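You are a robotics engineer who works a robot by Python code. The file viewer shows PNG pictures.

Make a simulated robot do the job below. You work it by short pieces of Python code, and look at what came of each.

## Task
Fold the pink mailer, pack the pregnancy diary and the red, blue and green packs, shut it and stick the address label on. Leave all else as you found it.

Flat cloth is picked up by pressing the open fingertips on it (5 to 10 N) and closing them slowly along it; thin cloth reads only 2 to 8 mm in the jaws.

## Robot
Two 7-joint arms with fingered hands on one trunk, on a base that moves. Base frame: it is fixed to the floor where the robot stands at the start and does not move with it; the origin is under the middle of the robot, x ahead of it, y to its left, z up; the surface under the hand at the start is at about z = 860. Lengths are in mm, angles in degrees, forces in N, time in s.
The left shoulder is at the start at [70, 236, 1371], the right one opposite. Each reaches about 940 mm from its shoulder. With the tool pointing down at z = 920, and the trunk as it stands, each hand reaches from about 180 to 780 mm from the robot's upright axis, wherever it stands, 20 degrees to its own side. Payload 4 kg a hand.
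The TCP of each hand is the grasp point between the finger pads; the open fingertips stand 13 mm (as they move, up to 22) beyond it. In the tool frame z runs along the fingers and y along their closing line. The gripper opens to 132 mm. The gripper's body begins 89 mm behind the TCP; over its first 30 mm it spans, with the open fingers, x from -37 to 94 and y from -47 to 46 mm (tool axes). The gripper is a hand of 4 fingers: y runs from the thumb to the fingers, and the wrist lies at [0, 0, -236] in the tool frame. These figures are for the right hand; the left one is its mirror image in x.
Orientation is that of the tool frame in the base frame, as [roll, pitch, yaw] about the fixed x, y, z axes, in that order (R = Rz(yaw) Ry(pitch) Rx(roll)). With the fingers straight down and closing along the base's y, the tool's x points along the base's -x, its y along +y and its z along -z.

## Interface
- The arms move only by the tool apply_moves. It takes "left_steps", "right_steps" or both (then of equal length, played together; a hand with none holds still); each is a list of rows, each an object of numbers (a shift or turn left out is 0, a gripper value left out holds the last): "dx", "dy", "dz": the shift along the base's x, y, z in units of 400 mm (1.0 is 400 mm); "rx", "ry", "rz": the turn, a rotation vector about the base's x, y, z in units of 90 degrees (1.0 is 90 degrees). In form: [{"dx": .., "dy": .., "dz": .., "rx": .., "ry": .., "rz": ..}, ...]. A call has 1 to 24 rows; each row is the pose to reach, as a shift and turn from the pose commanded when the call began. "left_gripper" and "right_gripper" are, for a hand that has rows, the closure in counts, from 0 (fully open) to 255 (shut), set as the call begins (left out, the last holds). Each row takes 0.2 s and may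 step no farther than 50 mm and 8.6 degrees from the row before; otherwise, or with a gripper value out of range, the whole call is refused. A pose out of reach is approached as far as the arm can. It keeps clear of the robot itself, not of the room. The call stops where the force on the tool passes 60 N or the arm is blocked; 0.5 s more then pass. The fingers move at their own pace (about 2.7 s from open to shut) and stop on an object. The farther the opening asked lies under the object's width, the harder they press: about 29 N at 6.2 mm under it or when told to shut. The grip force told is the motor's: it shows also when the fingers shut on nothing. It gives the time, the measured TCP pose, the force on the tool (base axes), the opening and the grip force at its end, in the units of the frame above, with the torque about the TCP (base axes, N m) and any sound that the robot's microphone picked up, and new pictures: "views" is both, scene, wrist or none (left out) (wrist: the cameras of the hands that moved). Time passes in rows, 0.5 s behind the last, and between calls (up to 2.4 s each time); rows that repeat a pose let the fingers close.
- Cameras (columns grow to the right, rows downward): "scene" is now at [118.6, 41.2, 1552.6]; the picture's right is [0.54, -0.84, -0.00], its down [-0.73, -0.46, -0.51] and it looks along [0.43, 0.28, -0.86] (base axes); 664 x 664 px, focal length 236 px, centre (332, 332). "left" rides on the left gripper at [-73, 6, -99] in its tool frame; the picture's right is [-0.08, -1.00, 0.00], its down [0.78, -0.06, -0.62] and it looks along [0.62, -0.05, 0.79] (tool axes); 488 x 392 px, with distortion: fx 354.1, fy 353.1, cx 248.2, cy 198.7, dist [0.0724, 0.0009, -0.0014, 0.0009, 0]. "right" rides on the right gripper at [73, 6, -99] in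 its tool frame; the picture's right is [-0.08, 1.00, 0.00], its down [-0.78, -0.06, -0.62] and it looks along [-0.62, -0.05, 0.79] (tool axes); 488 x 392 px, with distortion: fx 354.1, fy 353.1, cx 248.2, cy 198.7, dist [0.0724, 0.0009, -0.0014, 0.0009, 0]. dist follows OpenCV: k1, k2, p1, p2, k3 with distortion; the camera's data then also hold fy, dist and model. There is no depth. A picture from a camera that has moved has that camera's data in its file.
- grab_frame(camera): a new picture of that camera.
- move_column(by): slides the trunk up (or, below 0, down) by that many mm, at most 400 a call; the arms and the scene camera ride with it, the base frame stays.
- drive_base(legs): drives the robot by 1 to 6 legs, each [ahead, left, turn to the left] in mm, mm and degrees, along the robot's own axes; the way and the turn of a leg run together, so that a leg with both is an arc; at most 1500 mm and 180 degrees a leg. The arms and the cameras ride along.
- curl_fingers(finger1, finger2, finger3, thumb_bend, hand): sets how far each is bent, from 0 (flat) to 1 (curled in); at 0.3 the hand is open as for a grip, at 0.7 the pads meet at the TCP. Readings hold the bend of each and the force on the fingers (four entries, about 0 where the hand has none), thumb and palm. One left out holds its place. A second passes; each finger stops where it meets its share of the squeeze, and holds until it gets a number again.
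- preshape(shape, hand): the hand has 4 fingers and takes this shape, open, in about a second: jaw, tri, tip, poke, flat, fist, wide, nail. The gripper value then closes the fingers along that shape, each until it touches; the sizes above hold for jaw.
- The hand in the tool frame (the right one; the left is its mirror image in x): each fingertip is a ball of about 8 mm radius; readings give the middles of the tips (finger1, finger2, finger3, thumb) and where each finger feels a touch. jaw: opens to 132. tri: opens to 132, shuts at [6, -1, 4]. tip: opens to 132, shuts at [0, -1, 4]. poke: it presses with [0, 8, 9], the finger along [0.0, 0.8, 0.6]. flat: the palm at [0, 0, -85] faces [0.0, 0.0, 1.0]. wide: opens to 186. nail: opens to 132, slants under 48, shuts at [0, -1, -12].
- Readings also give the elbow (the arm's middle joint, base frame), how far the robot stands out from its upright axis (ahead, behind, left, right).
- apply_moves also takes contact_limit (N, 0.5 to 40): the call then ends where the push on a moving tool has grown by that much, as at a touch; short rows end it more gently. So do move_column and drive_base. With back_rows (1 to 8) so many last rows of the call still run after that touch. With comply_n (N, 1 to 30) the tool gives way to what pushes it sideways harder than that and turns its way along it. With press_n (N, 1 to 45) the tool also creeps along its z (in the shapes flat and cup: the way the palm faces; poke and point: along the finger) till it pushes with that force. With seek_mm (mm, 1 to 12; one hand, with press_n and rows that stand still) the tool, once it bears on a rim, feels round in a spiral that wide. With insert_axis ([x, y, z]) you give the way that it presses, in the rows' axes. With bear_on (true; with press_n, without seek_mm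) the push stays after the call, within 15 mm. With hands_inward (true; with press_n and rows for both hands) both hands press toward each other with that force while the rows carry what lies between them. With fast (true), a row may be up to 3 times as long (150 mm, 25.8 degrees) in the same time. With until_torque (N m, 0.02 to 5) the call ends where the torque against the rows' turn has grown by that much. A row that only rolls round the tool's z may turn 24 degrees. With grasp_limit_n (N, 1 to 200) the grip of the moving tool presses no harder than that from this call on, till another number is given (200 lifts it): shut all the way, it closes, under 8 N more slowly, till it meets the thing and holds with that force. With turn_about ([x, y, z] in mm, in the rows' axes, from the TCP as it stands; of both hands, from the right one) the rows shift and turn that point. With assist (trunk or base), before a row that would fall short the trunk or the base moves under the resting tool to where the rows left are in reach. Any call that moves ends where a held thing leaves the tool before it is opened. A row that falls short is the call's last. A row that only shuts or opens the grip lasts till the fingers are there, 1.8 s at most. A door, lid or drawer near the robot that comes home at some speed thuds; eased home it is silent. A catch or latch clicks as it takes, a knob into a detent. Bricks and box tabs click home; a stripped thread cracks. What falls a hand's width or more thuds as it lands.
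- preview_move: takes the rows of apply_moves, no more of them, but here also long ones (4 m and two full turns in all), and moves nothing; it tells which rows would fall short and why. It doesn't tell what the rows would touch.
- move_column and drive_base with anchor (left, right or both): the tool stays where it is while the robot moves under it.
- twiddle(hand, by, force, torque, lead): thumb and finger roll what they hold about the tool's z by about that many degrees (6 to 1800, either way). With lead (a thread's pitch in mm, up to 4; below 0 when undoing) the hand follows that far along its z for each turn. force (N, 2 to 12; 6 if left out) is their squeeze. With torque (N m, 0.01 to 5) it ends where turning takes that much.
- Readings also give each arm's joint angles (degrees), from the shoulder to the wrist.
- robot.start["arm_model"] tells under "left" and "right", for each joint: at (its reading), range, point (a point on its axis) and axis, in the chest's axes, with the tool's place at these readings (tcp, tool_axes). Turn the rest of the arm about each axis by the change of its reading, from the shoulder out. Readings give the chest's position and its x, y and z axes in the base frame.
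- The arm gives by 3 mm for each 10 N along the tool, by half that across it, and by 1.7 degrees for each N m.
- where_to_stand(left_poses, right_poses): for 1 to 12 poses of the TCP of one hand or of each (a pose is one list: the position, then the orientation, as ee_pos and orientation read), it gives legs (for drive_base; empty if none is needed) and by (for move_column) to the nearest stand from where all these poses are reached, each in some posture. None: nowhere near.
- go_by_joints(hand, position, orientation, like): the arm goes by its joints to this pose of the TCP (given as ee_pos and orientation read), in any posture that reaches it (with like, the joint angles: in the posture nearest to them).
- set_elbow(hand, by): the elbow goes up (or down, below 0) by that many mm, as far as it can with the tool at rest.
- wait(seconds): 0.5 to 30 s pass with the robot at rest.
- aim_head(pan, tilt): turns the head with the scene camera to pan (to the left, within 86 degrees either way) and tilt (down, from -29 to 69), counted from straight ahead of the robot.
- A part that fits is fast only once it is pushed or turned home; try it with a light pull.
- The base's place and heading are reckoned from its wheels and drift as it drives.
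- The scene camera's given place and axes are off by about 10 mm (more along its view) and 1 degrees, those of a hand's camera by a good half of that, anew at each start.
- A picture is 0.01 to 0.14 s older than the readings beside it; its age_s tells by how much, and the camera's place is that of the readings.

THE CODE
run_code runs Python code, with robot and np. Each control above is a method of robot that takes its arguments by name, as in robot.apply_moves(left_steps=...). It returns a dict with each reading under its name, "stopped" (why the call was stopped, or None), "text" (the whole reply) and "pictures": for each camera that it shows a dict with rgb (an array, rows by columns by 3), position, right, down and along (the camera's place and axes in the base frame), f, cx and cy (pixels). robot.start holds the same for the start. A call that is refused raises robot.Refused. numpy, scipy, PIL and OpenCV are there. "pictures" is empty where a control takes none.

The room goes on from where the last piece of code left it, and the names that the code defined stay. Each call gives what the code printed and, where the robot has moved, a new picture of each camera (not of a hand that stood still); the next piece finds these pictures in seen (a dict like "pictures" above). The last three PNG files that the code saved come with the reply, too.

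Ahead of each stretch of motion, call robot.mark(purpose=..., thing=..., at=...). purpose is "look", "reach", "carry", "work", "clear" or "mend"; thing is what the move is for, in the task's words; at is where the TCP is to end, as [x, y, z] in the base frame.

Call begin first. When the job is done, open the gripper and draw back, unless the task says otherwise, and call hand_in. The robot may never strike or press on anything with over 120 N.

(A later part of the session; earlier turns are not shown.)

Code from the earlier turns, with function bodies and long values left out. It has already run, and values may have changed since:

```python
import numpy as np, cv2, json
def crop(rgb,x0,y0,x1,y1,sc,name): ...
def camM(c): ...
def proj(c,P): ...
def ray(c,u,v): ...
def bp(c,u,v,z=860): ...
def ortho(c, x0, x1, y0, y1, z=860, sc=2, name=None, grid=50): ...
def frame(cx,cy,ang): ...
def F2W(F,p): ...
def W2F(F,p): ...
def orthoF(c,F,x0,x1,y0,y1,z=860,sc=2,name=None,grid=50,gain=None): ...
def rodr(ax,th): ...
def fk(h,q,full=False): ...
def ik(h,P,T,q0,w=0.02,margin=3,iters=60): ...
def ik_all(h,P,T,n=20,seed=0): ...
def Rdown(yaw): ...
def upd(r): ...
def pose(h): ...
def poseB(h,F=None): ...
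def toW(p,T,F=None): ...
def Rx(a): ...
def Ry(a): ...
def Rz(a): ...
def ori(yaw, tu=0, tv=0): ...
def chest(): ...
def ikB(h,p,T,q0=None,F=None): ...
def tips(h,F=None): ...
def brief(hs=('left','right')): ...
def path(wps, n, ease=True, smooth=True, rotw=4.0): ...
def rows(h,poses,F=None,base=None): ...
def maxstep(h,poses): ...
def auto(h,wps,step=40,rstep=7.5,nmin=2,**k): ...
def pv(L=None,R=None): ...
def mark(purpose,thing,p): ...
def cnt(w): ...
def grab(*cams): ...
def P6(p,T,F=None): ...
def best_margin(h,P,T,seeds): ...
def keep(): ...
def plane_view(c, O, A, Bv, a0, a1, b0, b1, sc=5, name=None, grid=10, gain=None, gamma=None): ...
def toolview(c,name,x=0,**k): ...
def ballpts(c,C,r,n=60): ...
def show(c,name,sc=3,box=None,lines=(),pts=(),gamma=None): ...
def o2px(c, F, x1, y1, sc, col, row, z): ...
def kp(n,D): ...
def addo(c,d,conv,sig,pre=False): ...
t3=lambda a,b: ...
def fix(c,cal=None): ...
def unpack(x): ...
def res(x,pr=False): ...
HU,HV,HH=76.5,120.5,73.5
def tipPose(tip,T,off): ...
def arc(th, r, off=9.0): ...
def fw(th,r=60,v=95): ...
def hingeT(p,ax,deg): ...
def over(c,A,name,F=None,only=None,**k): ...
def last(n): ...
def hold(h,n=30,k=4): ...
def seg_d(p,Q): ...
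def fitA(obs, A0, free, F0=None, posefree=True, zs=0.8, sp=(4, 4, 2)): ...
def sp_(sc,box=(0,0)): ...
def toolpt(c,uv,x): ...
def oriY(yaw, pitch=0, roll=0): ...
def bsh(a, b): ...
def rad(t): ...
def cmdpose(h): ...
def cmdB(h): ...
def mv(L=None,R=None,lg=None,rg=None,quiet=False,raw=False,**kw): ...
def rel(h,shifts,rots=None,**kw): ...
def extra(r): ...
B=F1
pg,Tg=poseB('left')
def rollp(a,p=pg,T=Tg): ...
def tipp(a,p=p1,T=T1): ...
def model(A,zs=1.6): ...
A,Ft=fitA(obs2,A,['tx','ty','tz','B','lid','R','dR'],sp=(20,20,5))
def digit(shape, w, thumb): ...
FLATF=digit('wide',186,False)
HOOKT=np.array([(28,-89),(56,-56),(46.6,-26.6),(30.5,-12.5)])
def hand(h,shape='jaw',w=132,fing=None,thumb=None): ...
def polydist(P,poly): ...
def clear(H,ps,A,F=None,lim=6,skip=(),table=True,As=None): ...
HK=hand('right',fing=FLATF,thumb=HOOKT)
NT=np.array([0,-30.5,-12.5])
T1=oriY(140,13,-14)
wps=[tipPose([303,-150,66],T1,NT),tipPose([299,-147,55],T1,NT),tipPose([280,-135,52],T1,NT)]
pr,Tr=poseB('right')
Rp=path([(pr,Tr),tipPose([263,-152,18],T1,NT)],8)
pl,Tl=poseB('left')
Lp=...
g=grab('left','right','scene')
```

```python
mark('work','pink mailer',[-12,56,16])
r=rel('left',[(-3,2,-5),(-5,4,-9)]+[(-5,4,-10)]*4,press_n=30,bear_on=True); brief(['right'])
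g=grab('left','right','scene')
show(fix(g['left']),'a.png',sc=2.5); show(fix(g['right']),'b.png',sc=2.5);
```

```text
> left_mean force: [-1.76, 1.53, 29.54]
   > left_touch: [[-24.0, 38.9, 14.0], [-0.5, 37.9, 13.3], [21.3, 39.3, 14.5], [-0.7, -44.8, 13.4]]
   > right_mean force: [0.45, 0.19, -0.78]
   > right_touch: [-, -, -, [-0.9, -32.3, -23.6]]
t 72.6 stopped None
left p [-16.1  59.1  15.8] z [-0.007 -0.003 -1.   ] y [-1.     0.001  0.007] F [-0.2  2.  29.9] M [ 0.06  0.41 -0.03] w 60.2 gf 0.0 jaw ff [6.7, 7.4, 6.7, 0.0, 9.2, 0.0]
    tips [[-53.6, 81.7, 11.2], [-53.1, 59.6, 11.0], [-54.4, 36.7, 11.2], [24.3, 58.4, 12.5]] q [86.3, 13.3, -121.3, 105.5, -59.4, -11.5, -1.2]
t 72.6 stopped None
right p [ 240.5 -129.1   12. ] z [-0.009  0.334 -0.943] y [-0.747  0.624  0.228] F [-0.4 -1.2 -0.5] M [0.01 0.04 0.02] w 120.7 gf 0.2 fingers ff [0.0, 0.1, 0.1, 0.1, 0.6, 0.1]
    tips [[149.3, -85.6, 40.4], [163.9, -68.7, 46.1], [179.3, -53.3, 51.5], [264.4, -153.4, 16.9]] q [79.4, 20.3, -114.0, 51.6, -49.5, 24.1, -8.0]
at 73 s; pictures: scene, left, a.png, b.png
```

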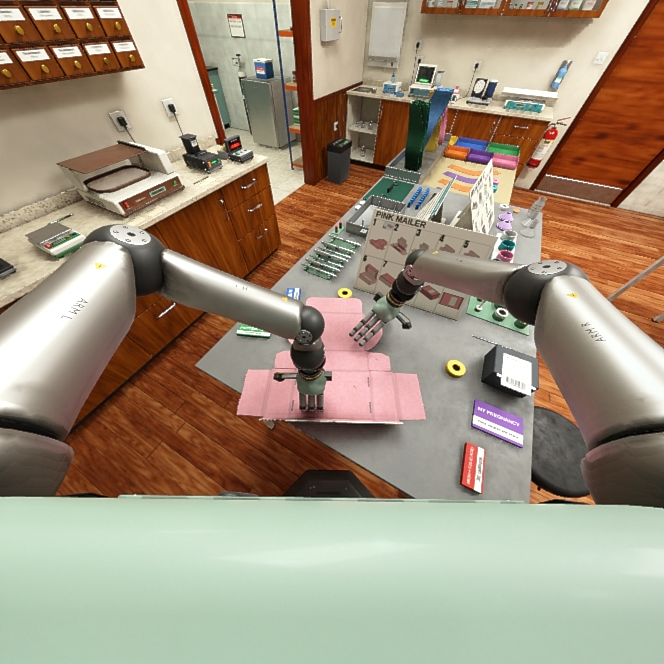

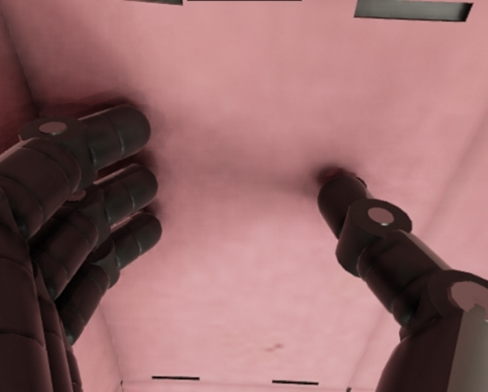

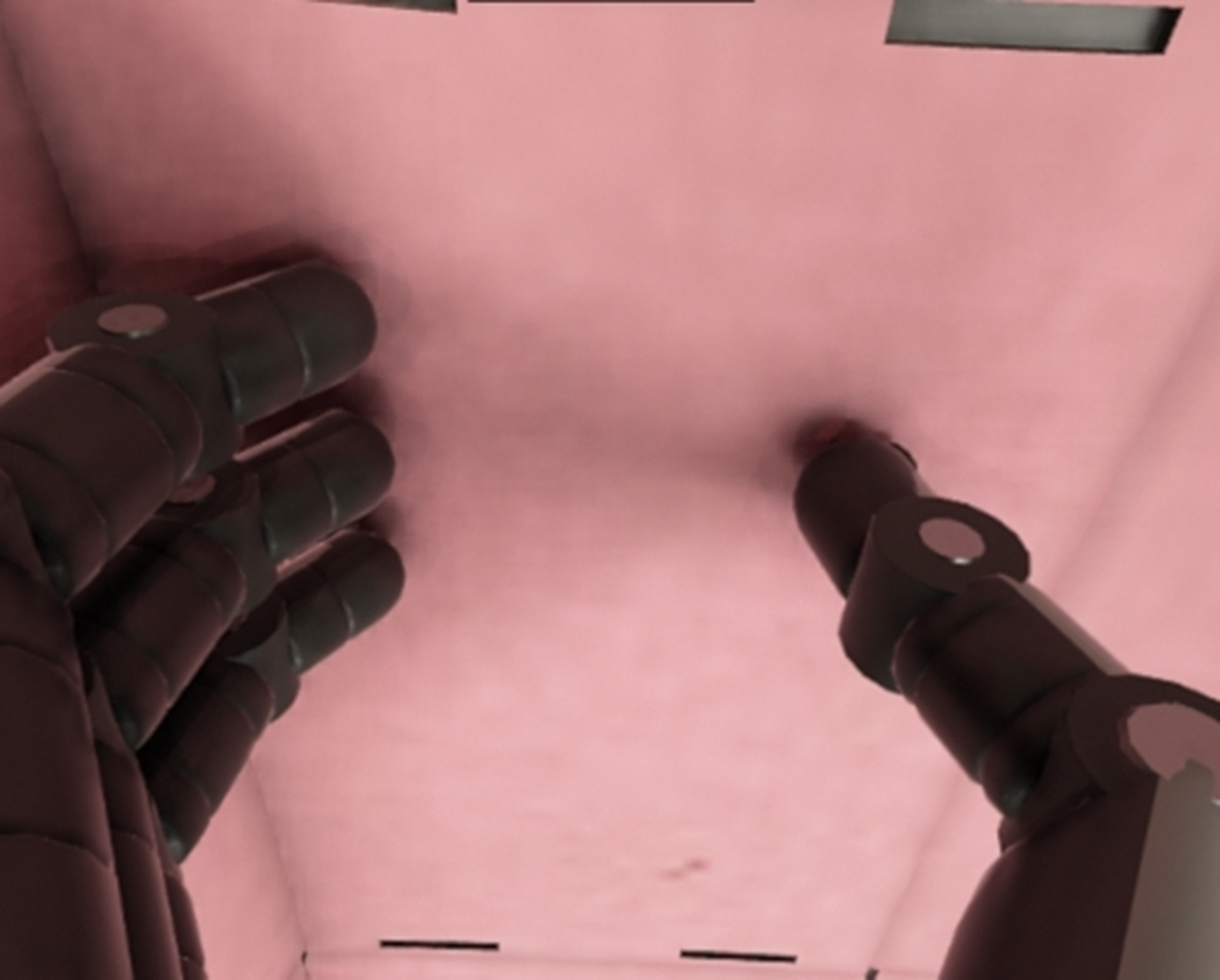

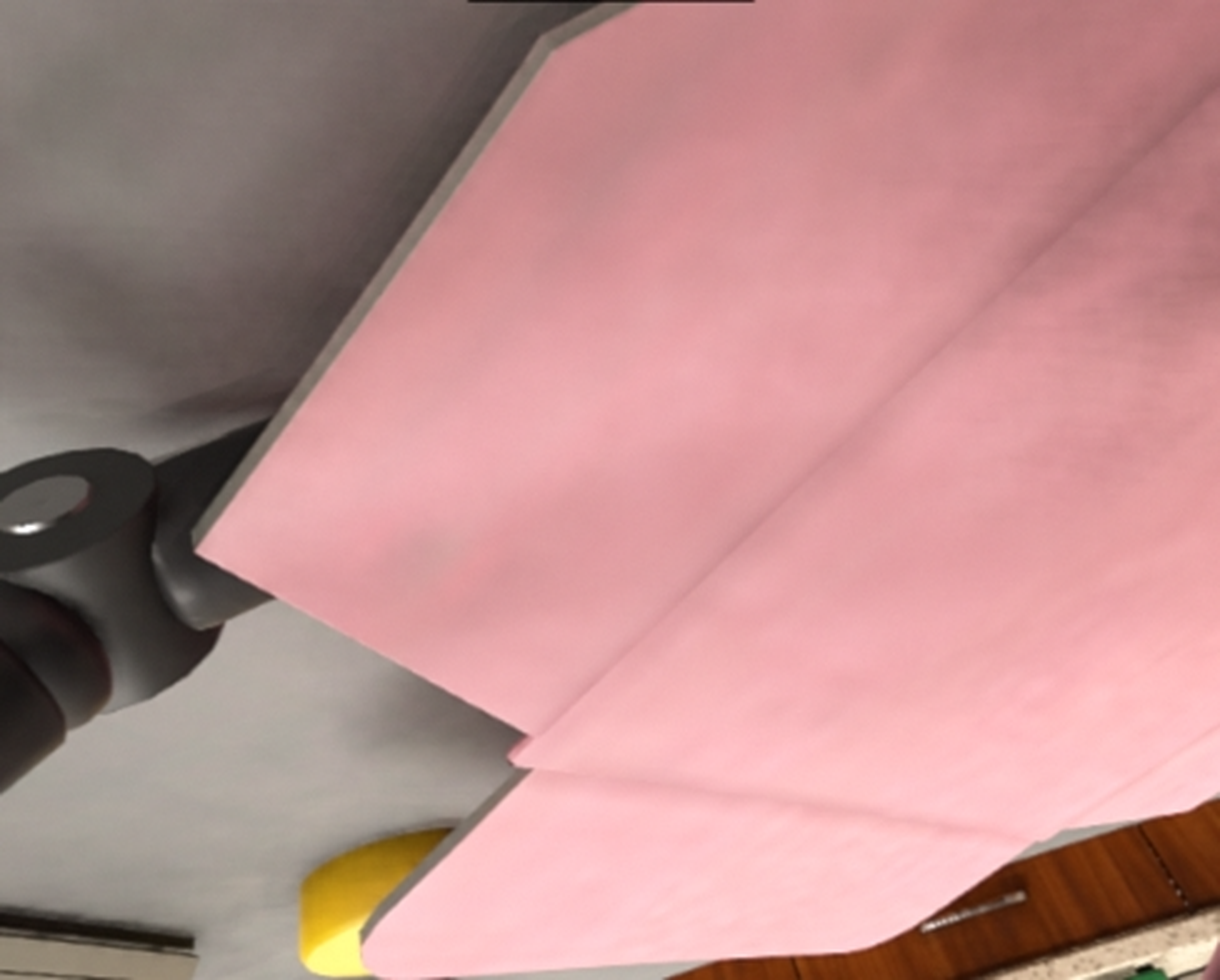

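```python
cL,cR=g['left'],g['right']; s=sp_(2.5)
obs=[(cL,'slotBL',0,s(885,43)),(cL,'slotBL',2,s(1184,8)),(cL,'slotFL',0,s(456,13)),(cL,'slotFR',1,s(380,941)),(cL,'slotBR',1,s(796,956)),(cR,'dR',6,s(197,551),1.6),(cR,'dR',5,s(551,52),1.6),(cR,'dR',7,s(533,736),1.6)]
A,F1=fitA(obs,dict(F=71,B=6,lid=3),['B','lid','dR'],sp=(20,20,4)); B=F1; brief(['right'])
over(g['scene'],A,'a.png',sc=6,box=(220,270,440,450));
def lidpt(th,lam,d,v,off=11.2):
    a=np.radians(th); b=np.radians(th+lam)
    return np.array([HU+75*np.cos(a)+d*np.cos(b)+off*np.sin(b),v,1.6+75*np.sin(a)+d*np.sin(b)-off*np.cos(b)])
def bw(th):
    lam=np.interp(th,[5,22,60,140],[3,12,11,9]); d=np.interp(th,[5,20,40],[121,120,117]); v=np.interp(th,[5,25],[-158,-148])
    T=oriY(np.interp(th,[5,50],[140,165]),np.interp(th,[5,45,90,140],[13,10,0,0]),np.interp(th,[5,60],[-14,-18]))
    return tipPose(lidpt(th,lam,d,v),T,NT),dict(F=71,B=th,lid=lam)
ths=[7,10,15,21,28,36,44,52,60,68,75,79,80]
Rp=[bw(t)[0] for t in ths]; print(maxstep('right',Rp))
clear(HK,Rp,None,As=[bw(t)[1] for t in ths],lim=12); pv(R=Rp)
```

```text
pose [-9.   7.6  0.8] {'B': np.float64(2.7), 'lid': np.float64(6.6), 'dR': np.float64(4.2)} res [ 0.5 -0.2 -0.6 -0.4 -0.4 -0.1  0.1 -0.7  0.8 -0.8 -1.2  0.4 -0.3 -0.1
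  1.8 -0.6]
t 72.6 stopped None
right p [ 247.5 -140.1   12. ] z [-0.005  0.334 -0.943] y [-0.739  0.634  0.228] F [-0.4 -1.2 -0.5] M [0.01 0.04 0.02] w 120.7 gf 0.2 fingers ff [0.0, 0.1, 0.1, 0.1, 0.6, 0.1]
    tips [[157.0, -95.4, 40.4], [171.8, -78.6, 46.1], [187.5, -63.5, 51.5], [271.1, -164.7, 16.9]] q [79.4, 20.3, -114.0, 51.6, -49.5, 24.1, -8.0]
(np.float64(27.34333278535677), np.float64(4.418129958273977))
0 [248.0, -134.0, 18.0] ['dR:thd -3']
1 [246.0, -133.0, 31.0] ['dR:thd -2']
2 [239.0, -132.0, 53.0] ['dR:thd -2']
3 [228.0, -130.0, 78.0] ['dR:thd -1']
4 [214.0, -130.0, 98.0] ['dR:thtip -1']
5 [196.0, -132.0, 119.0] ['dR:thtip -1']
6 [177.0, -134.0, 137.0] ['dR:thtip -1']
7 [156.0, -136.0, 153.0] ['dR:thtip -0']
8 [133.0, -136.0, 165.0] ['dR:thtip -1']
9 [109.0, -136.0, 174.0] ['dR:thtip -0']
10 [87.0, -136.0, 180.0] ['dR:thtip -1']
11 [74.0, -136.0, 182.0] ['dR:thtip -1']
12 [71.0, -136.0, 182.0] ['dR:thtip -1']
every row is in reach
right fingertips at the last pose, as now bent (base frame): [[329.0, 201.0, 1050.0], [319.0, 221.0, 1057.0], [309.0, 240.0, 1065.0], [440.0, 279.0, 1053.0]]
at 73 s; pictures: scene, a.png
```

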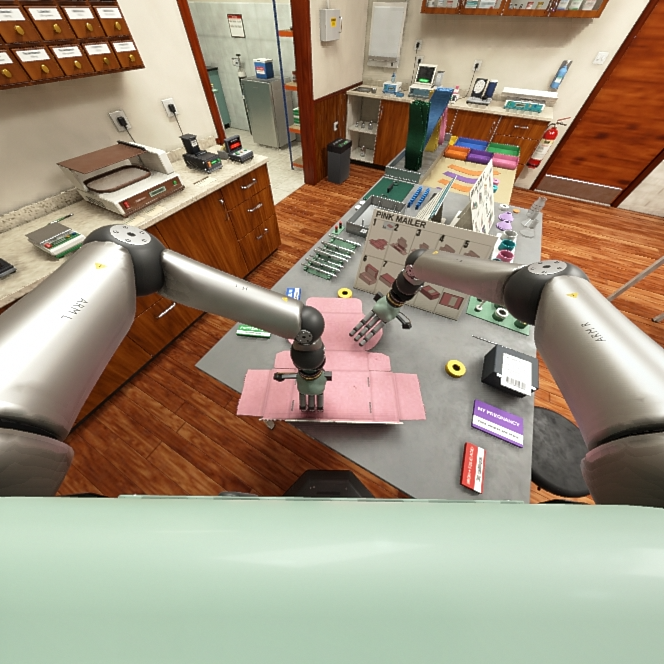

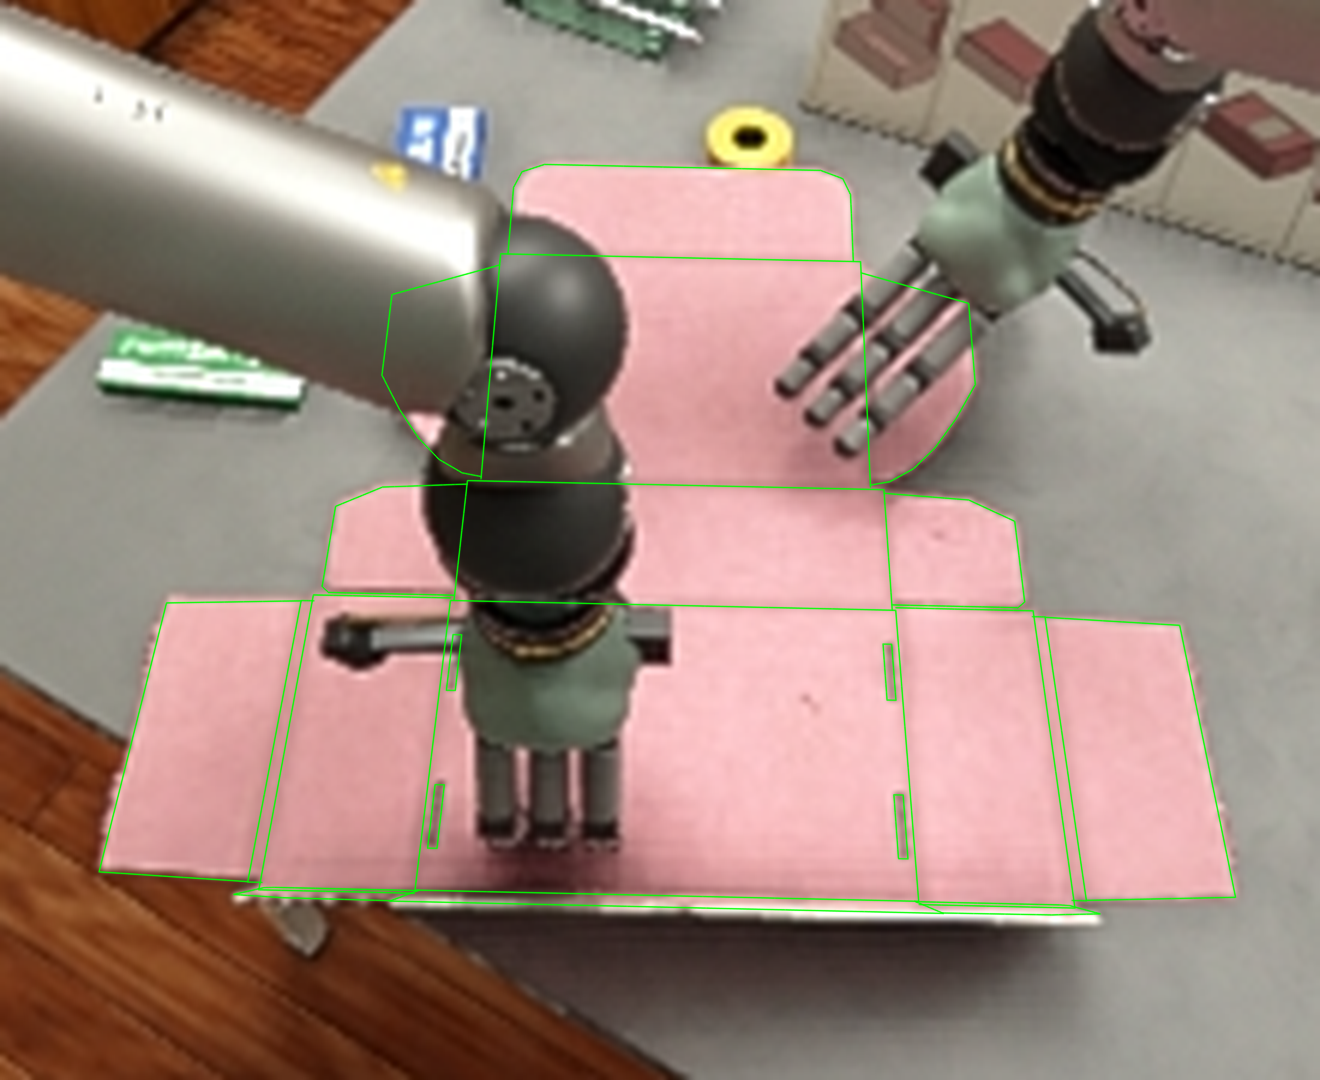

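```python
mark('work','pink mailer back wall',Rp[-1][0])
r=mv(R=Rp[:5]+[bw(30)[0]])
g=grab('right','scene','left')
over(g['scene'],dict(F=71,B=30,lid=12),'a.png',sc=6,box=(220,250,440,450)); over(g['right'],dict(F=71,B=30,lid=12),'b.png',sc=2.4);
```

```text
> left_touch: [[-24.7, 39.2, 15.0], [-0.9, 39.2, 14.7], [22.1, 39.4, 14.4], [-1.3, -44.1, 14.5]]
   > right_touch: [-, -, -, [-0.2, -26.7, -17.5]]
t 74.3 stopped None
right p [ 207.2 -128.5  102.2] z [-0.047  0.325 -0.944] y [-0.879  0.436  0.194] F [ 1.5 -1.  -1.6] M [ 0.01  0.02 -0.02] w 121.6 gf 0.7 fingers ff [0.0, 0.0, 0.1, 0.1, 1.7, 0.1]
    tips [[107.5, -107.1, 126.6], [117.6, -87.3, 132.8], [128.8, -68.8, 138.7], [236.7, -146.6, 106.9]] q [90.1, 28.6, -112.3, 73.1, -56.1, 21.2, -12.9]
at 74 s; pictures: scene, right, a.png, b.png
```

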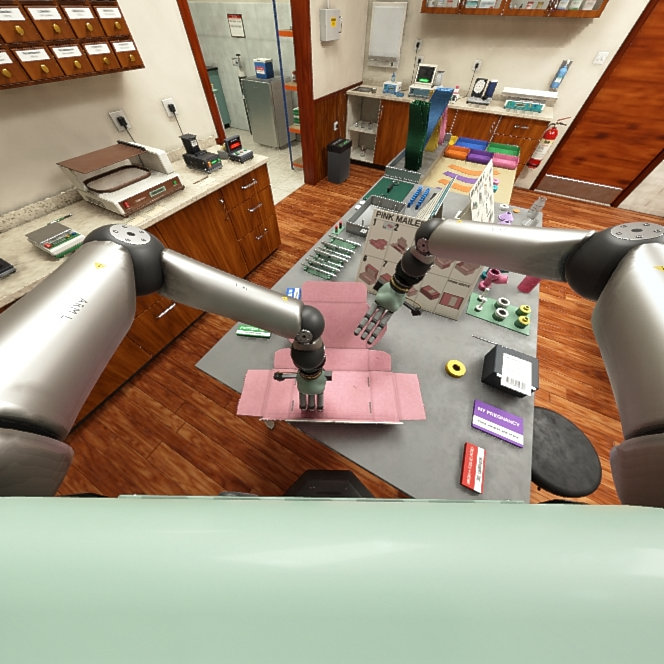

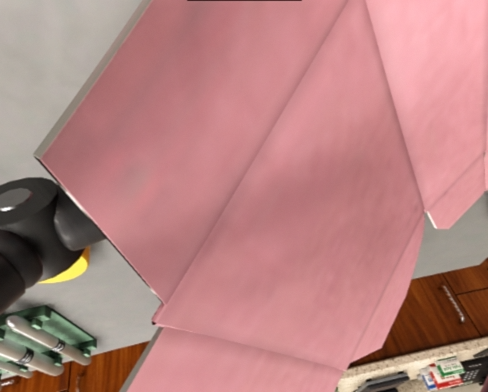

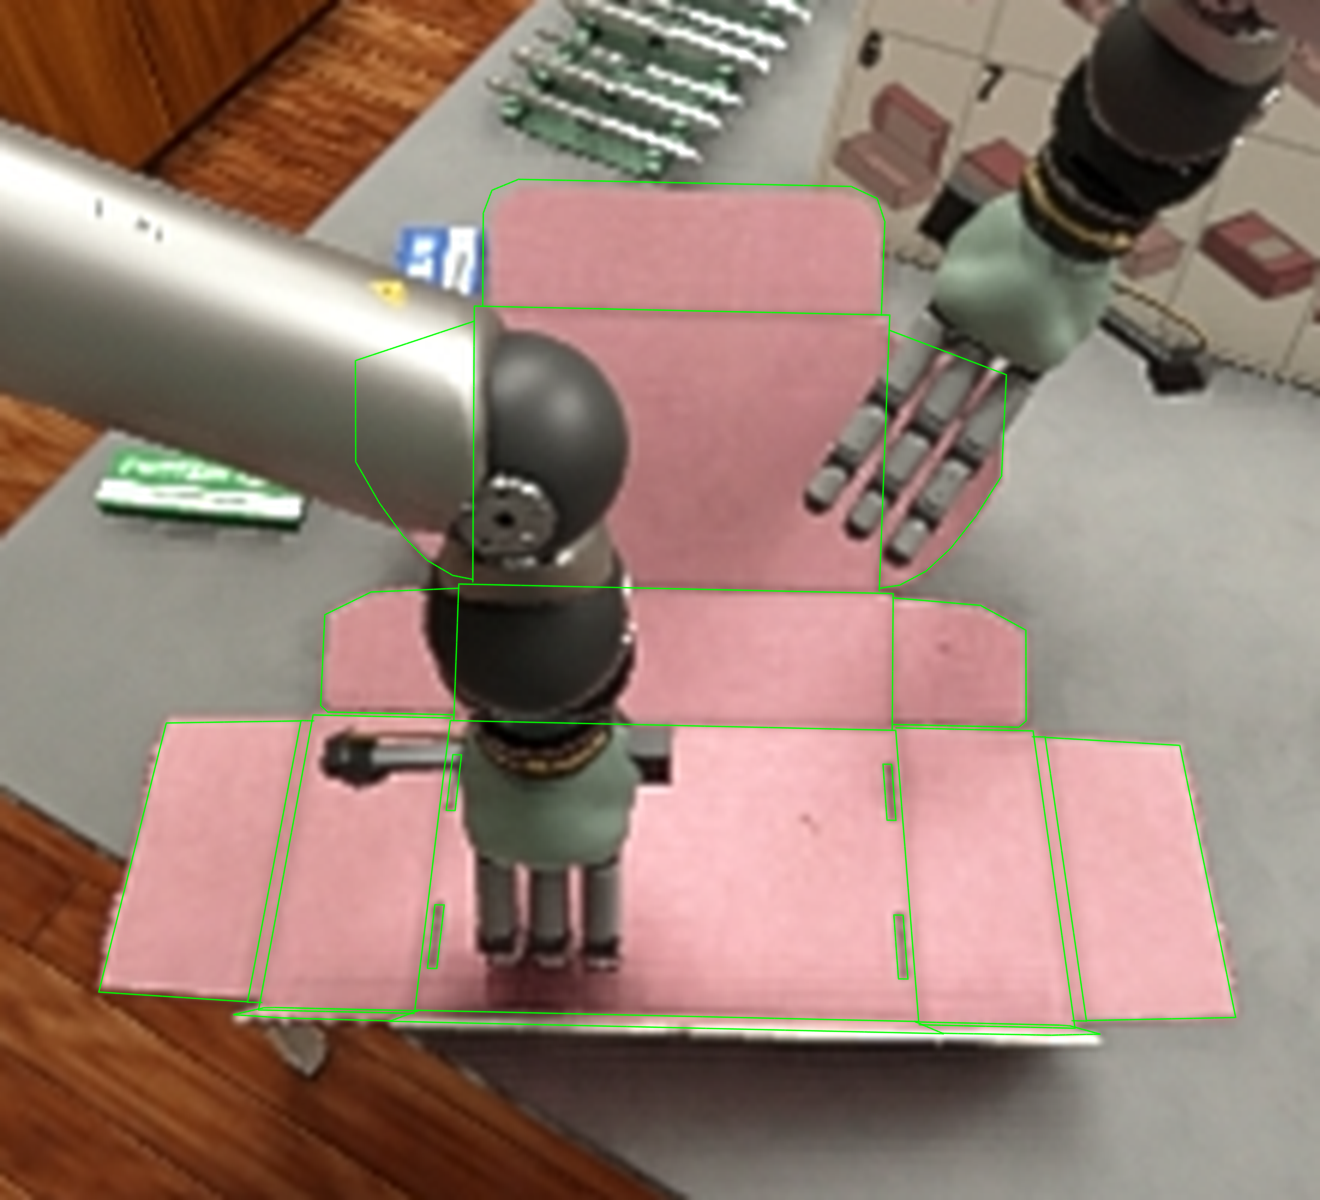

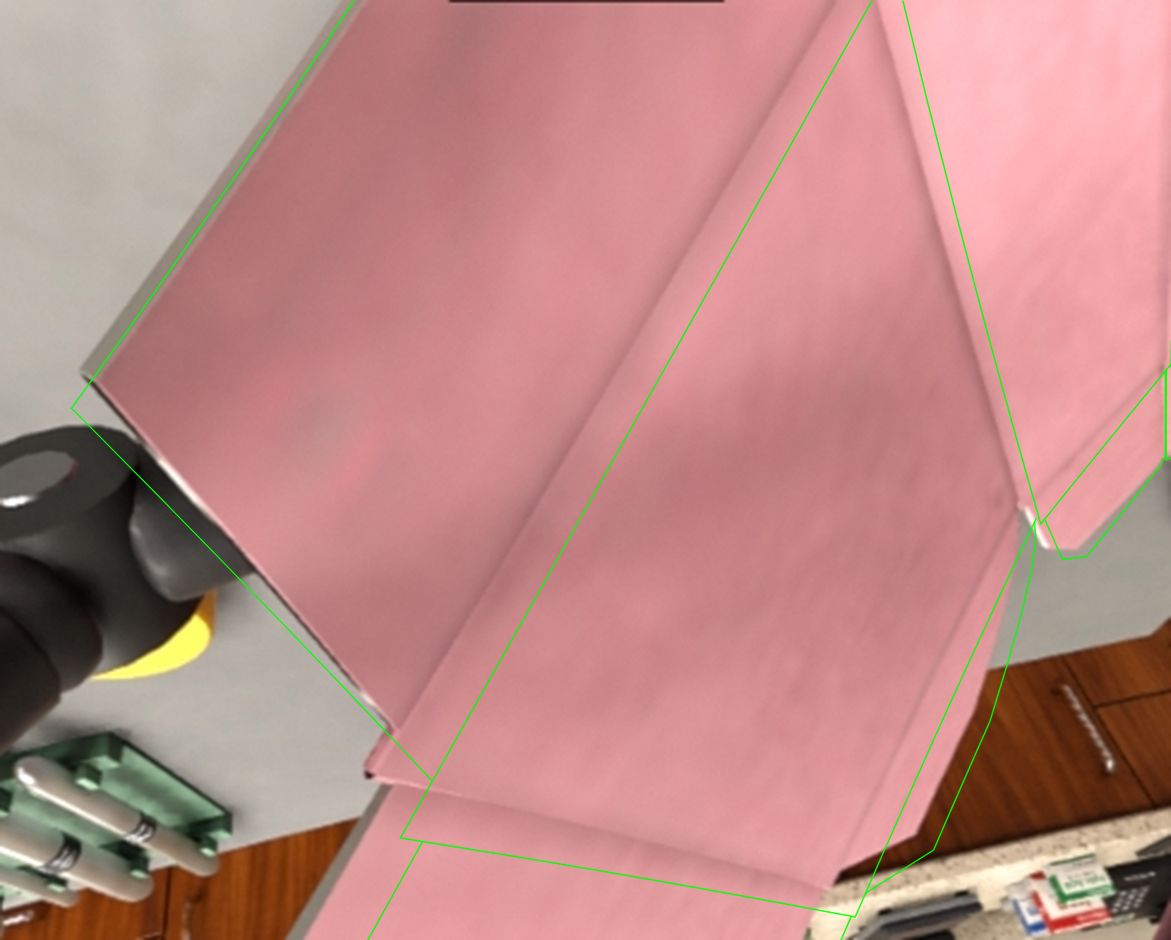

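```python
r=mv(R=[bw(t)[0] for t in (33,39,47,56,65,73,80,84,85)])
g=grab('right','scene'); over(g['right'],dict(F=71,B=82,lid=12),'a.png',sc=2.2)
r=mv(R=[bw(t)[0] for t in (83,77,68,59,51,46,44)])
g=grab('right','scene'); over(g['right'],dict(F=71,B=46,lid=4),'b.png',sc=2.2);
```

```text
> left_touch: [[-24.2, 38.5, 14.4], [0.2, 39.2, 13.7], [21.0, 38.7, 15.0], [-1.9, -44.4, 13.4]]
   > right_touch: [-, -, -, [0.9, -23.5, -12.1]]
t 77.3 stopped None
right p [  58.  -138.4  183.3] z [ 0.064  0.301 -0.951] y [-0.966  0.259  0.017] F [1.  0.1 0.1] M [-0.    0.01  0.02] w 121.1 gf 0.8 fingers ff [0.1, 0.0, 0.0, 0.1, 1.3, 0.1]
    tips [[-46.7, -136.5, 188.8], [-41.9, -115.1, 195.8], [-35.6, -94.7, 202.8], [87.8, -150.1, 194.8]] q [100.5, 50.2, -109.1, 121.3, -59.4, 2.4, -4.0]
   > left_touch: [[-24.4, 38.9, 13.4], [-1.6, 39.3, 13.7], [21.7, 38.9, 13.7], [-0.5, -45.5, 13.7]]
   > right_touch: [-, -, -, [1.4, -24.1, -15.9]]
t 79.4 stopped None
right p [ 174.4 -134.2  137.1] z [-0.068  0.334 -0.94 ] y [-0.938  0.301  0.174] F [ 0.1 -0.3 -0.5] M [0.05 0.03 0.02] w 120.6 gf 0.5 fingers ff [0.1, 0.0, 0.0, 0.0, 0.3, 0.0]
    tips [[72.1, -127.8, 158.8], [79.0, -106.9, 165.7], [87.3, -87.1, 172.2], [205.0, -147.6, 143.4]] q [94.0, 34.2, -111.2, 84.0, -58.2, 20.3, -17.1]
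at 79 s; pictures: scene, right, a.png, b.png
```

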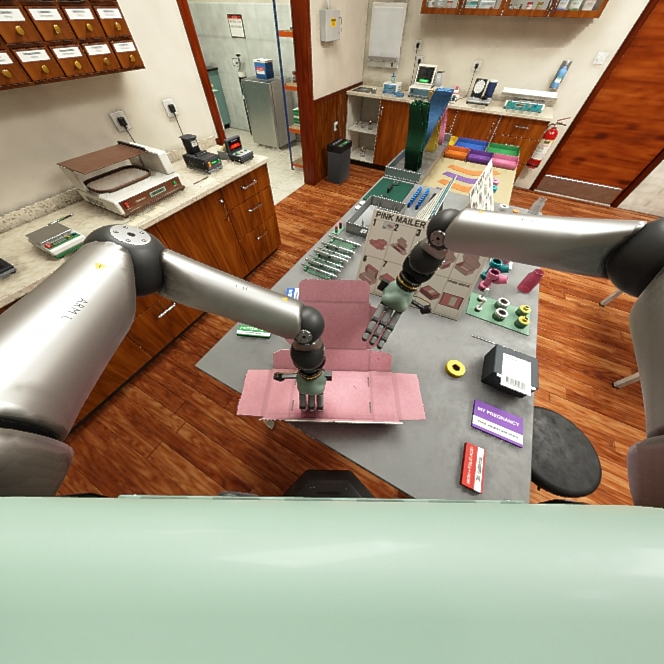

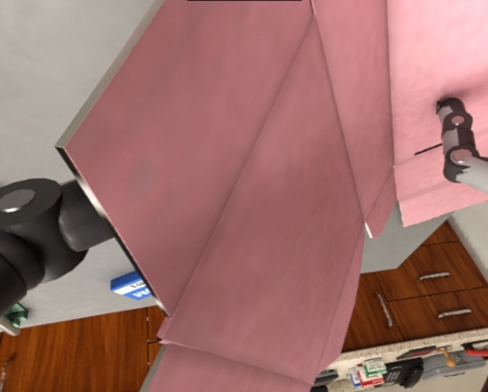

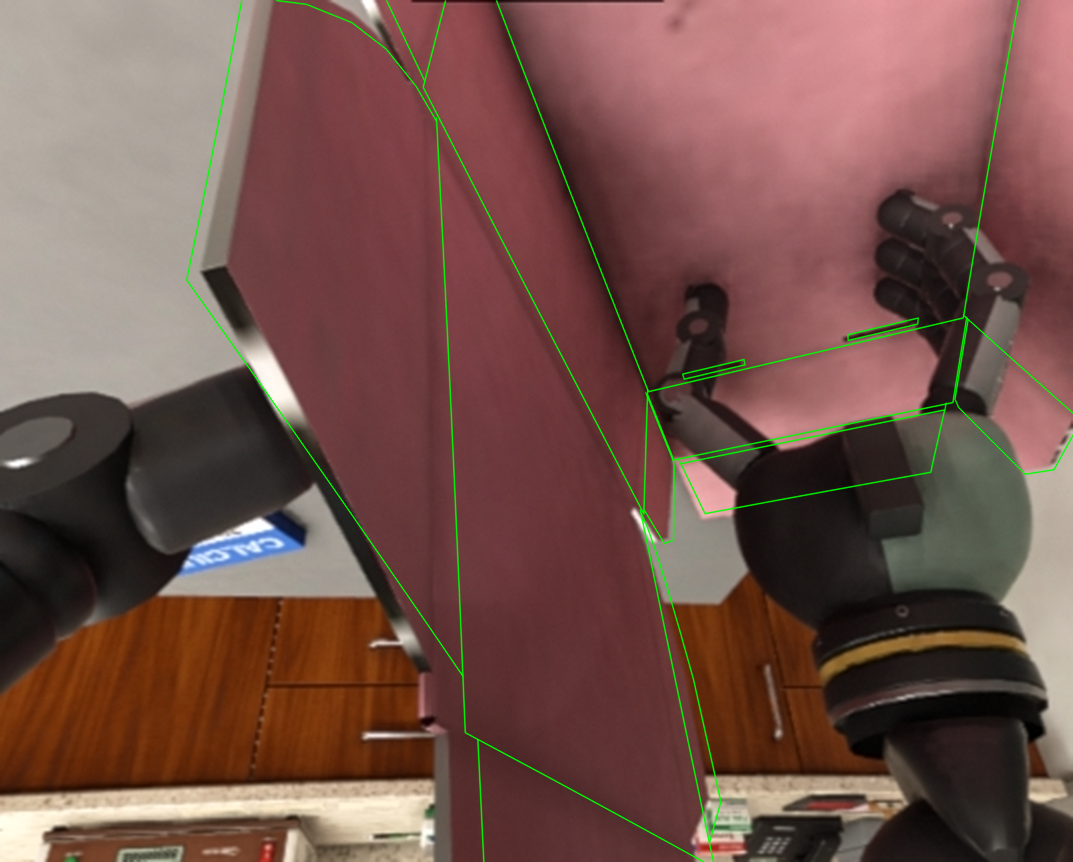

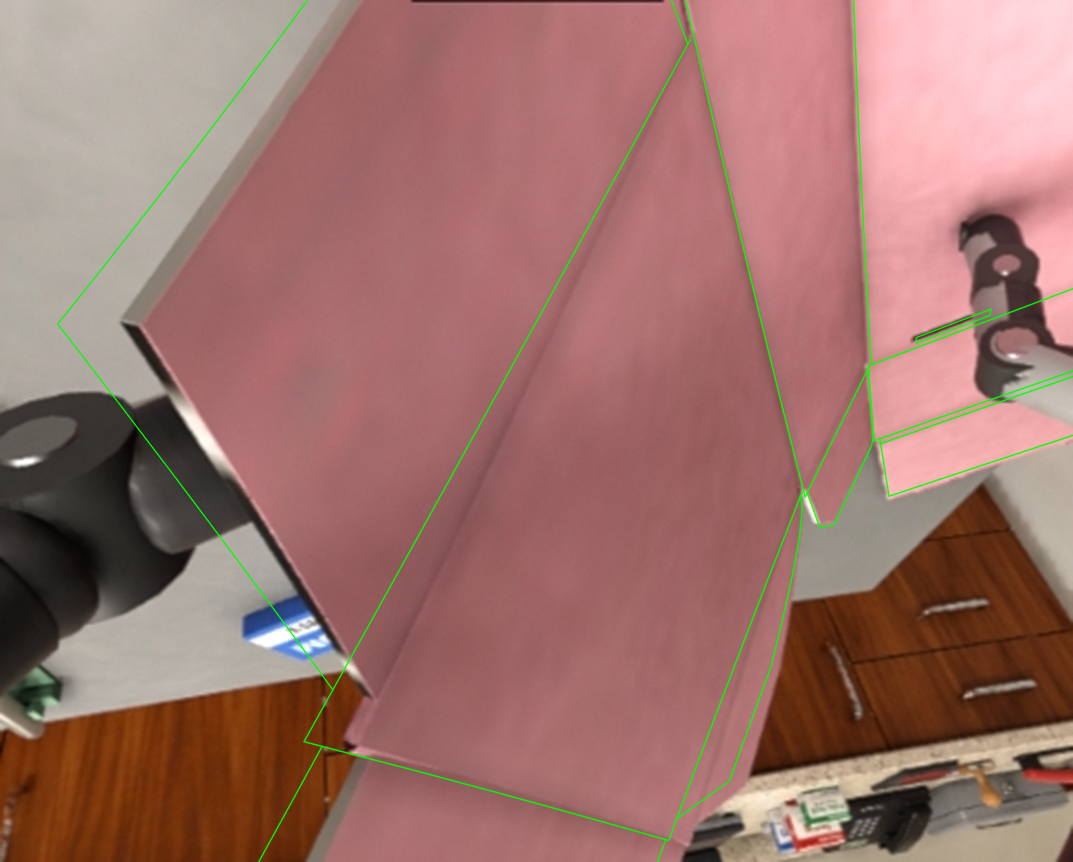

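```python
Th=oriY(180,4.8,10); print(Th[:,2].round(2))
ph=np.array([33,238,30.])
pl,Tl=poseB('left')
Lp=path([(pl,Tl),(pl+[3,10,18],Tl),(np.array([20,190,38.]),Th),(ph,Th)],9)
HL=hand('left','jaw',30)
ths=[70,90,110,125,138]
clear(HL,[(ph-[0,0,12],Th)]*5,None,As=[dict(F=71,B=t,lid=10) for t in ths],lim=25,skip=('iL','L','sL','base'),table=False)
def bw2(th):
    lam=np.interp(th,[44,90,140],[9,11,10]); 
    T=oriY(np.interp(th,[44,60],[162,165]),np.interp(th,[44,90,140],[10,0,0]),np.interp(th,[44,60],[-17,-18]))
    return tipPose(lidpt(th,lam,112,-146),T,NT),dict(F=71,B=th,lid=lam)
ths=[47,53,62,73,85,97,108,118,126,131,133]
Rp=[bw2(t)[0] for t in ths]; print(maxstep('right',Rp))
clear(HK,Rp,None,As=[bw2(t)[1] for t in ths],lim=12); pv(R=Rp)
```

```text
[-0.08 -0.17 -0.98]
0 [33.0, 238.0, 18.0] []
1 [33.0, 238.0, 18.0] ['dL:lamp 23']
2 [33.0, 238.0, 18.0] []
3 [33.0, 238.0, 18.0] []
4 [33.0, 238.0, 18.0] []
(np.float64(39.558850141525305), np.float64(2.608695652173914))
0 [170.0, -133.0, 136.0] ['dR:thtip -0']
1 [154.0, -133.0, 148.0] ['dR:thtip -1']
2 [128.0, -134.0, 162.0] ['dR:thtip -1']
3 [94.0, -134.0, 173.0] ['dR:thtip -0']
4 [54.0, -134.0, 178.0] ['dR:thtip -0']
5 [15.0, -134.0, 174.0] ['dR:thtip -0']
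6 [-19.0, -134.0, 165.0] ['dR:thtip -0']
7 [-48.0, -134.0, 151.0] ['tuck:f3p 9', 'dR:thtip -1']
8 [-69.0, -134.0, 136.0] ['tuck:f3p 5', 'dR:thtip -0']
9 [-81.0, -134.0, 125.0] ['tuck:f3p 4', 'dR:thtip -0']
10 [-86.0, -134.0, 121.0] ['tuck:f3p 3', 'dR:thtip -0']
every row is in reach
right fingertips at the last pose, as now bent (base frame): [[210.0, 101.0, 986.0], [200.0, 121.0, 993.0], [190.0, 140.0, 1001.0], [321.0, 178.0, 994.0]]
at 79 s; pictures: scene
```

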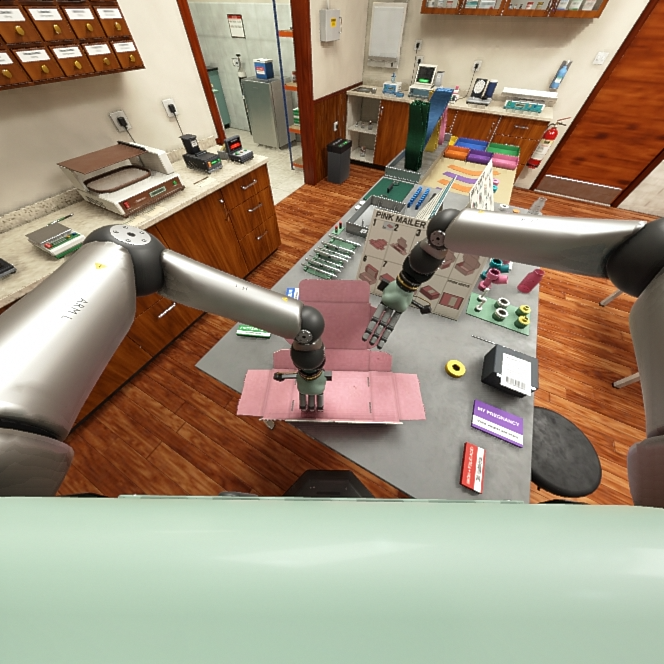

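```python
mark('reach','pink mailer left side flap',ph-[0,0,13])
r=mv(L=Lp,lg=cnt(30))
r=rel('left',[(0,0,-4),(0,0,-7)]+[(0,0,-8)]*4,press_n=36,bear_on=True); brief(['right'])
def bw2(th):
    lam=np.interp(th,[44,90,140],[9,11,10]); 
    T=oriY(np.interp(th,[44,120],[162,186]),np.interp(th,[44,90,140],[10,0,0]),np.interp(th,[44,60],[-17,-18]))
    return tipPose(lidpt(th,lam,112,-146),T,NT),dict(F=71,B=th,lid=lam)
g=grab('left','right','scene'); over(g['left'],dict(F=71,B=46,lid=8),'a.png',sc=2.2); over(g['right'],dict(F=71,B=46,lid=8),'b.png',sc=2.2);
```

```text
t 82.2 stopped None
left p [ 33.3 237.9  30.2] z [-0.072 -0.174 -0.982] y [-0.997 -0.003  0.074] F [ 0.5 -0.   0.3] M [-0.01  0.01  0.01] w 30.1 gf 0.1 jaw ff [0.0, 0.0, 0.0, 0.0, 0.0, 0.0]
    tips [[10.4, 259.5, 23.3], [9.9, 237.7, 27.0], [11.0, 214.4, 30.2], [57.1, 237.9, 25.5]] q [89.1, 48.4, -123.2, 106.3, -51.5, -0.5, -35.3]
   > left_mean force: [-4.93, 3.01, 36.02]
   > left_touch: [[-28.0, 22.6, 14.0], -, -, [-6.1, -24.3, 14.0]]
   > right_mean force: [0.32, 0.2, 0.1]
   > right_touch: [-, -, -, [0.1, -23.9, -18.0]]
t 83.9 stopped None
left p [ 33.2 237.5  18.9] z [-0.067 -0.155 -0.986] y [-0.998 -0.005  0.069] F [-3.   6.2 39.7] M [0.68 0.06 0.05] w 29.5 gf 0.1 jaw ff [20.3, 0.0, 0.0, 0.0, 18.6, 0.1]
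    tips [[8.7, 259.6, 12.4], [9.8, 237.3, 15.6], [10.9, 213.9, 18.3], [55.7, 236.8, 14.0]] q [87.4, 46.6, -123.0, 104.3, -51.2, -1.5, -35.3]
t 83.9 stopped None
right p [ 173.3 -134.4  137.6] z [-0.066  0.333 -0.941] y [-0.938  0.302  0.173] F [ 1.1  0.1 -1.9] M [ 0.01  0.03 -0.02] w 120.6 gf 0.1 fingers ff [0.1, 0.1, 0.1, 0.0, 0.4, 0.0]
    tips [[70.9, -128.0, 159.2], [77.8, -107.0, 166.0], [86.1, -87.2, 172.5], [203.9, -147.8, 144.0]] q [93.7, 34.0, -111.3, 83.5, -58.0, 20.2, -17.3]
at 84 s; pictures: scene, left, a.png, b.png
```

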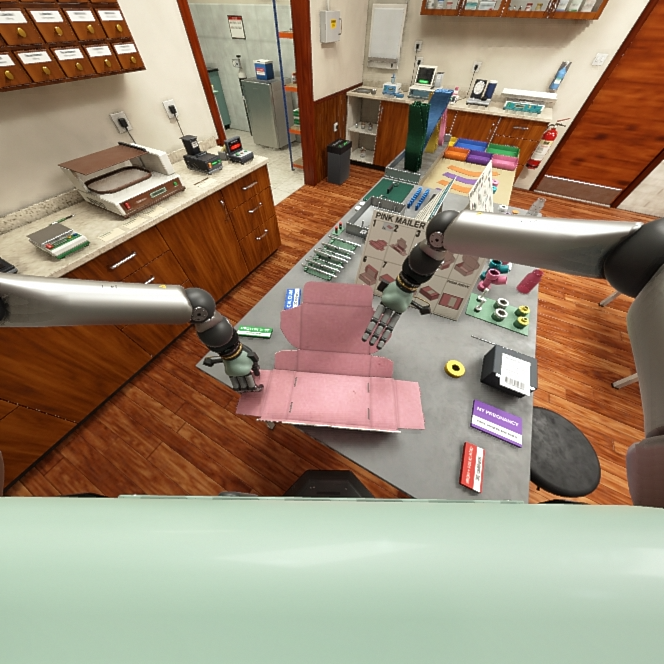

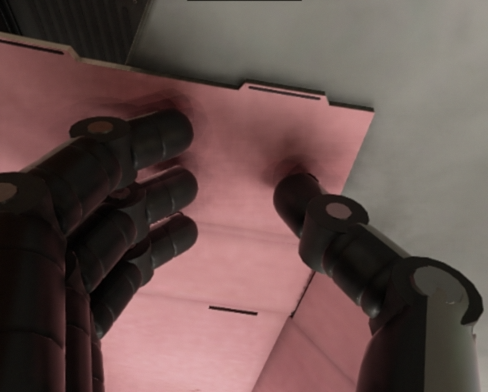

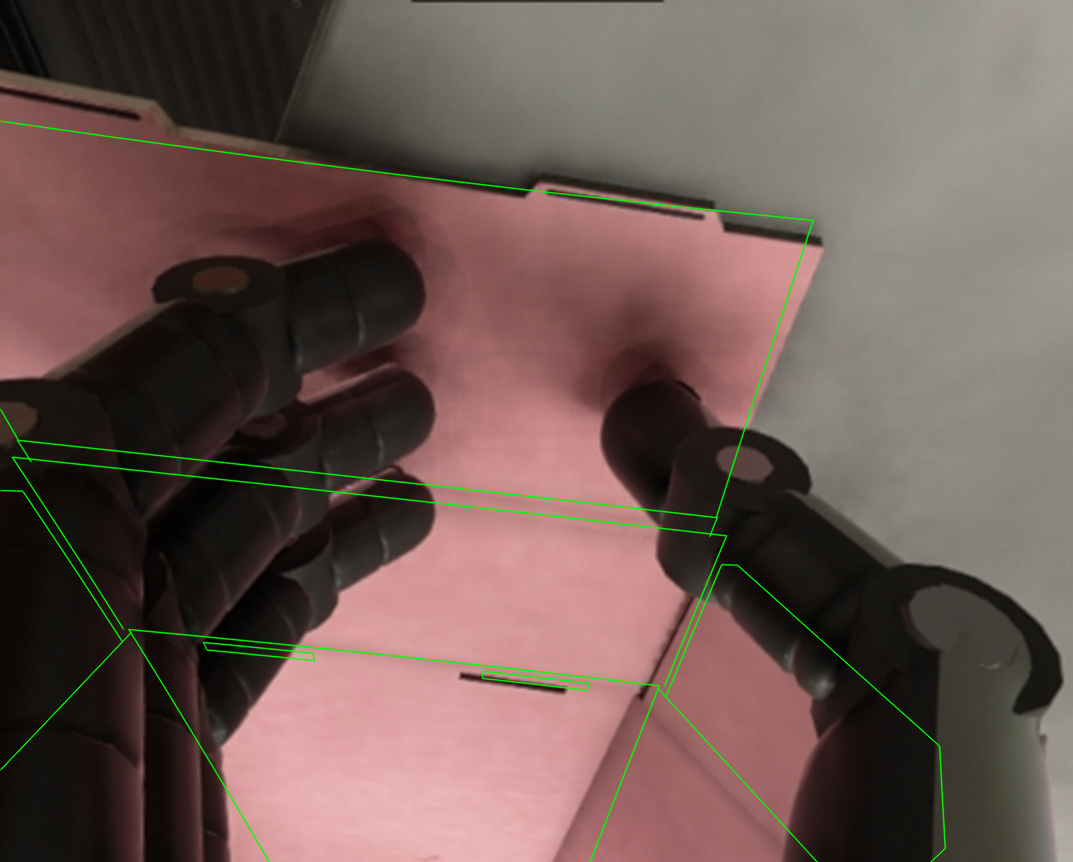

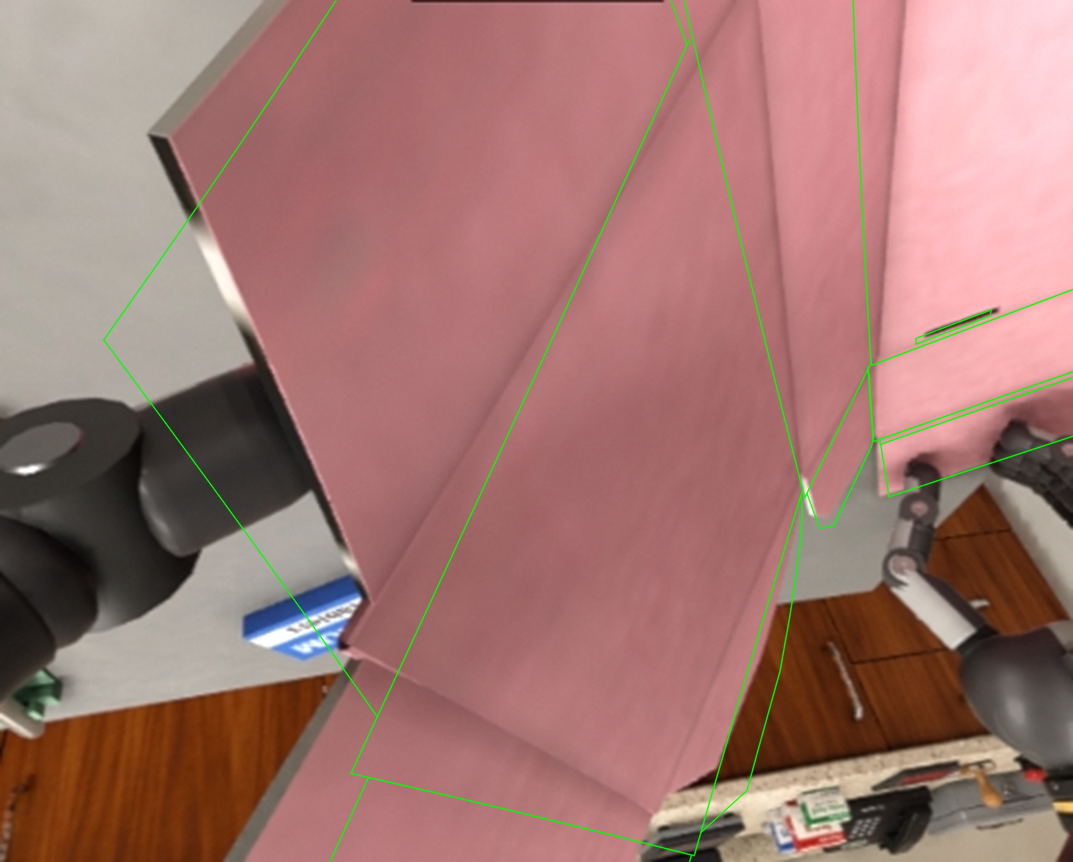

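```python
cL,cR,cS=g['left'],g['right'],g['scene']; s=sp_(2.2)
show(fix(cS),'c.png',sc=6,box=(220,270,440,450))
obs=[(cL,'iL',2,s(822,246),1.6),(cL,'iL',(1,2),s(400,177),1.6),(cL,'slotBL',3,s(460,674)),(cL,'slotBL',2,s(566,687)),(cR,'dR',6,s(170,137),1.6),(cR,'dR',7,s(367,600),1.6),(cR,'B',(0,3),s(905,10),1.6),(cR,'B',(0,3),s(884,300),1.6),(cR,'lid',(0,3),s(760,10),1.6),(cR,'lid',1,s(656,812),1.6),
     (cS,'iR',1,(424.5,429)),(cS,'iR',2,(417.5,381))]
A,F1=fitA(obs,dict(F=71,B=46,lid=8),['B','lid','dR'],sp=(20,20,6))
over(cS,A,'a.png',F=F1,sc=6,box=(220,270,440,450)); over(cR,A,'b.png',F=F1,sc=2.2);
```

```text
pose [-12.5   0.6  -3.2] {'B': np.float64(42.5), 'lid': np.float64(6.0), 'dR': np.float64(6.8)} res [-0.3 -0.6  0.3  0.5 -1.2  0.4 -0.7  0.1 -0.3 -2.2  1.9  1.5  1.   0.2
  0.1  2.7  1.  -0.1  1.1  1.9]
at 84 s; pictures: c.png, a.png, b.png
```

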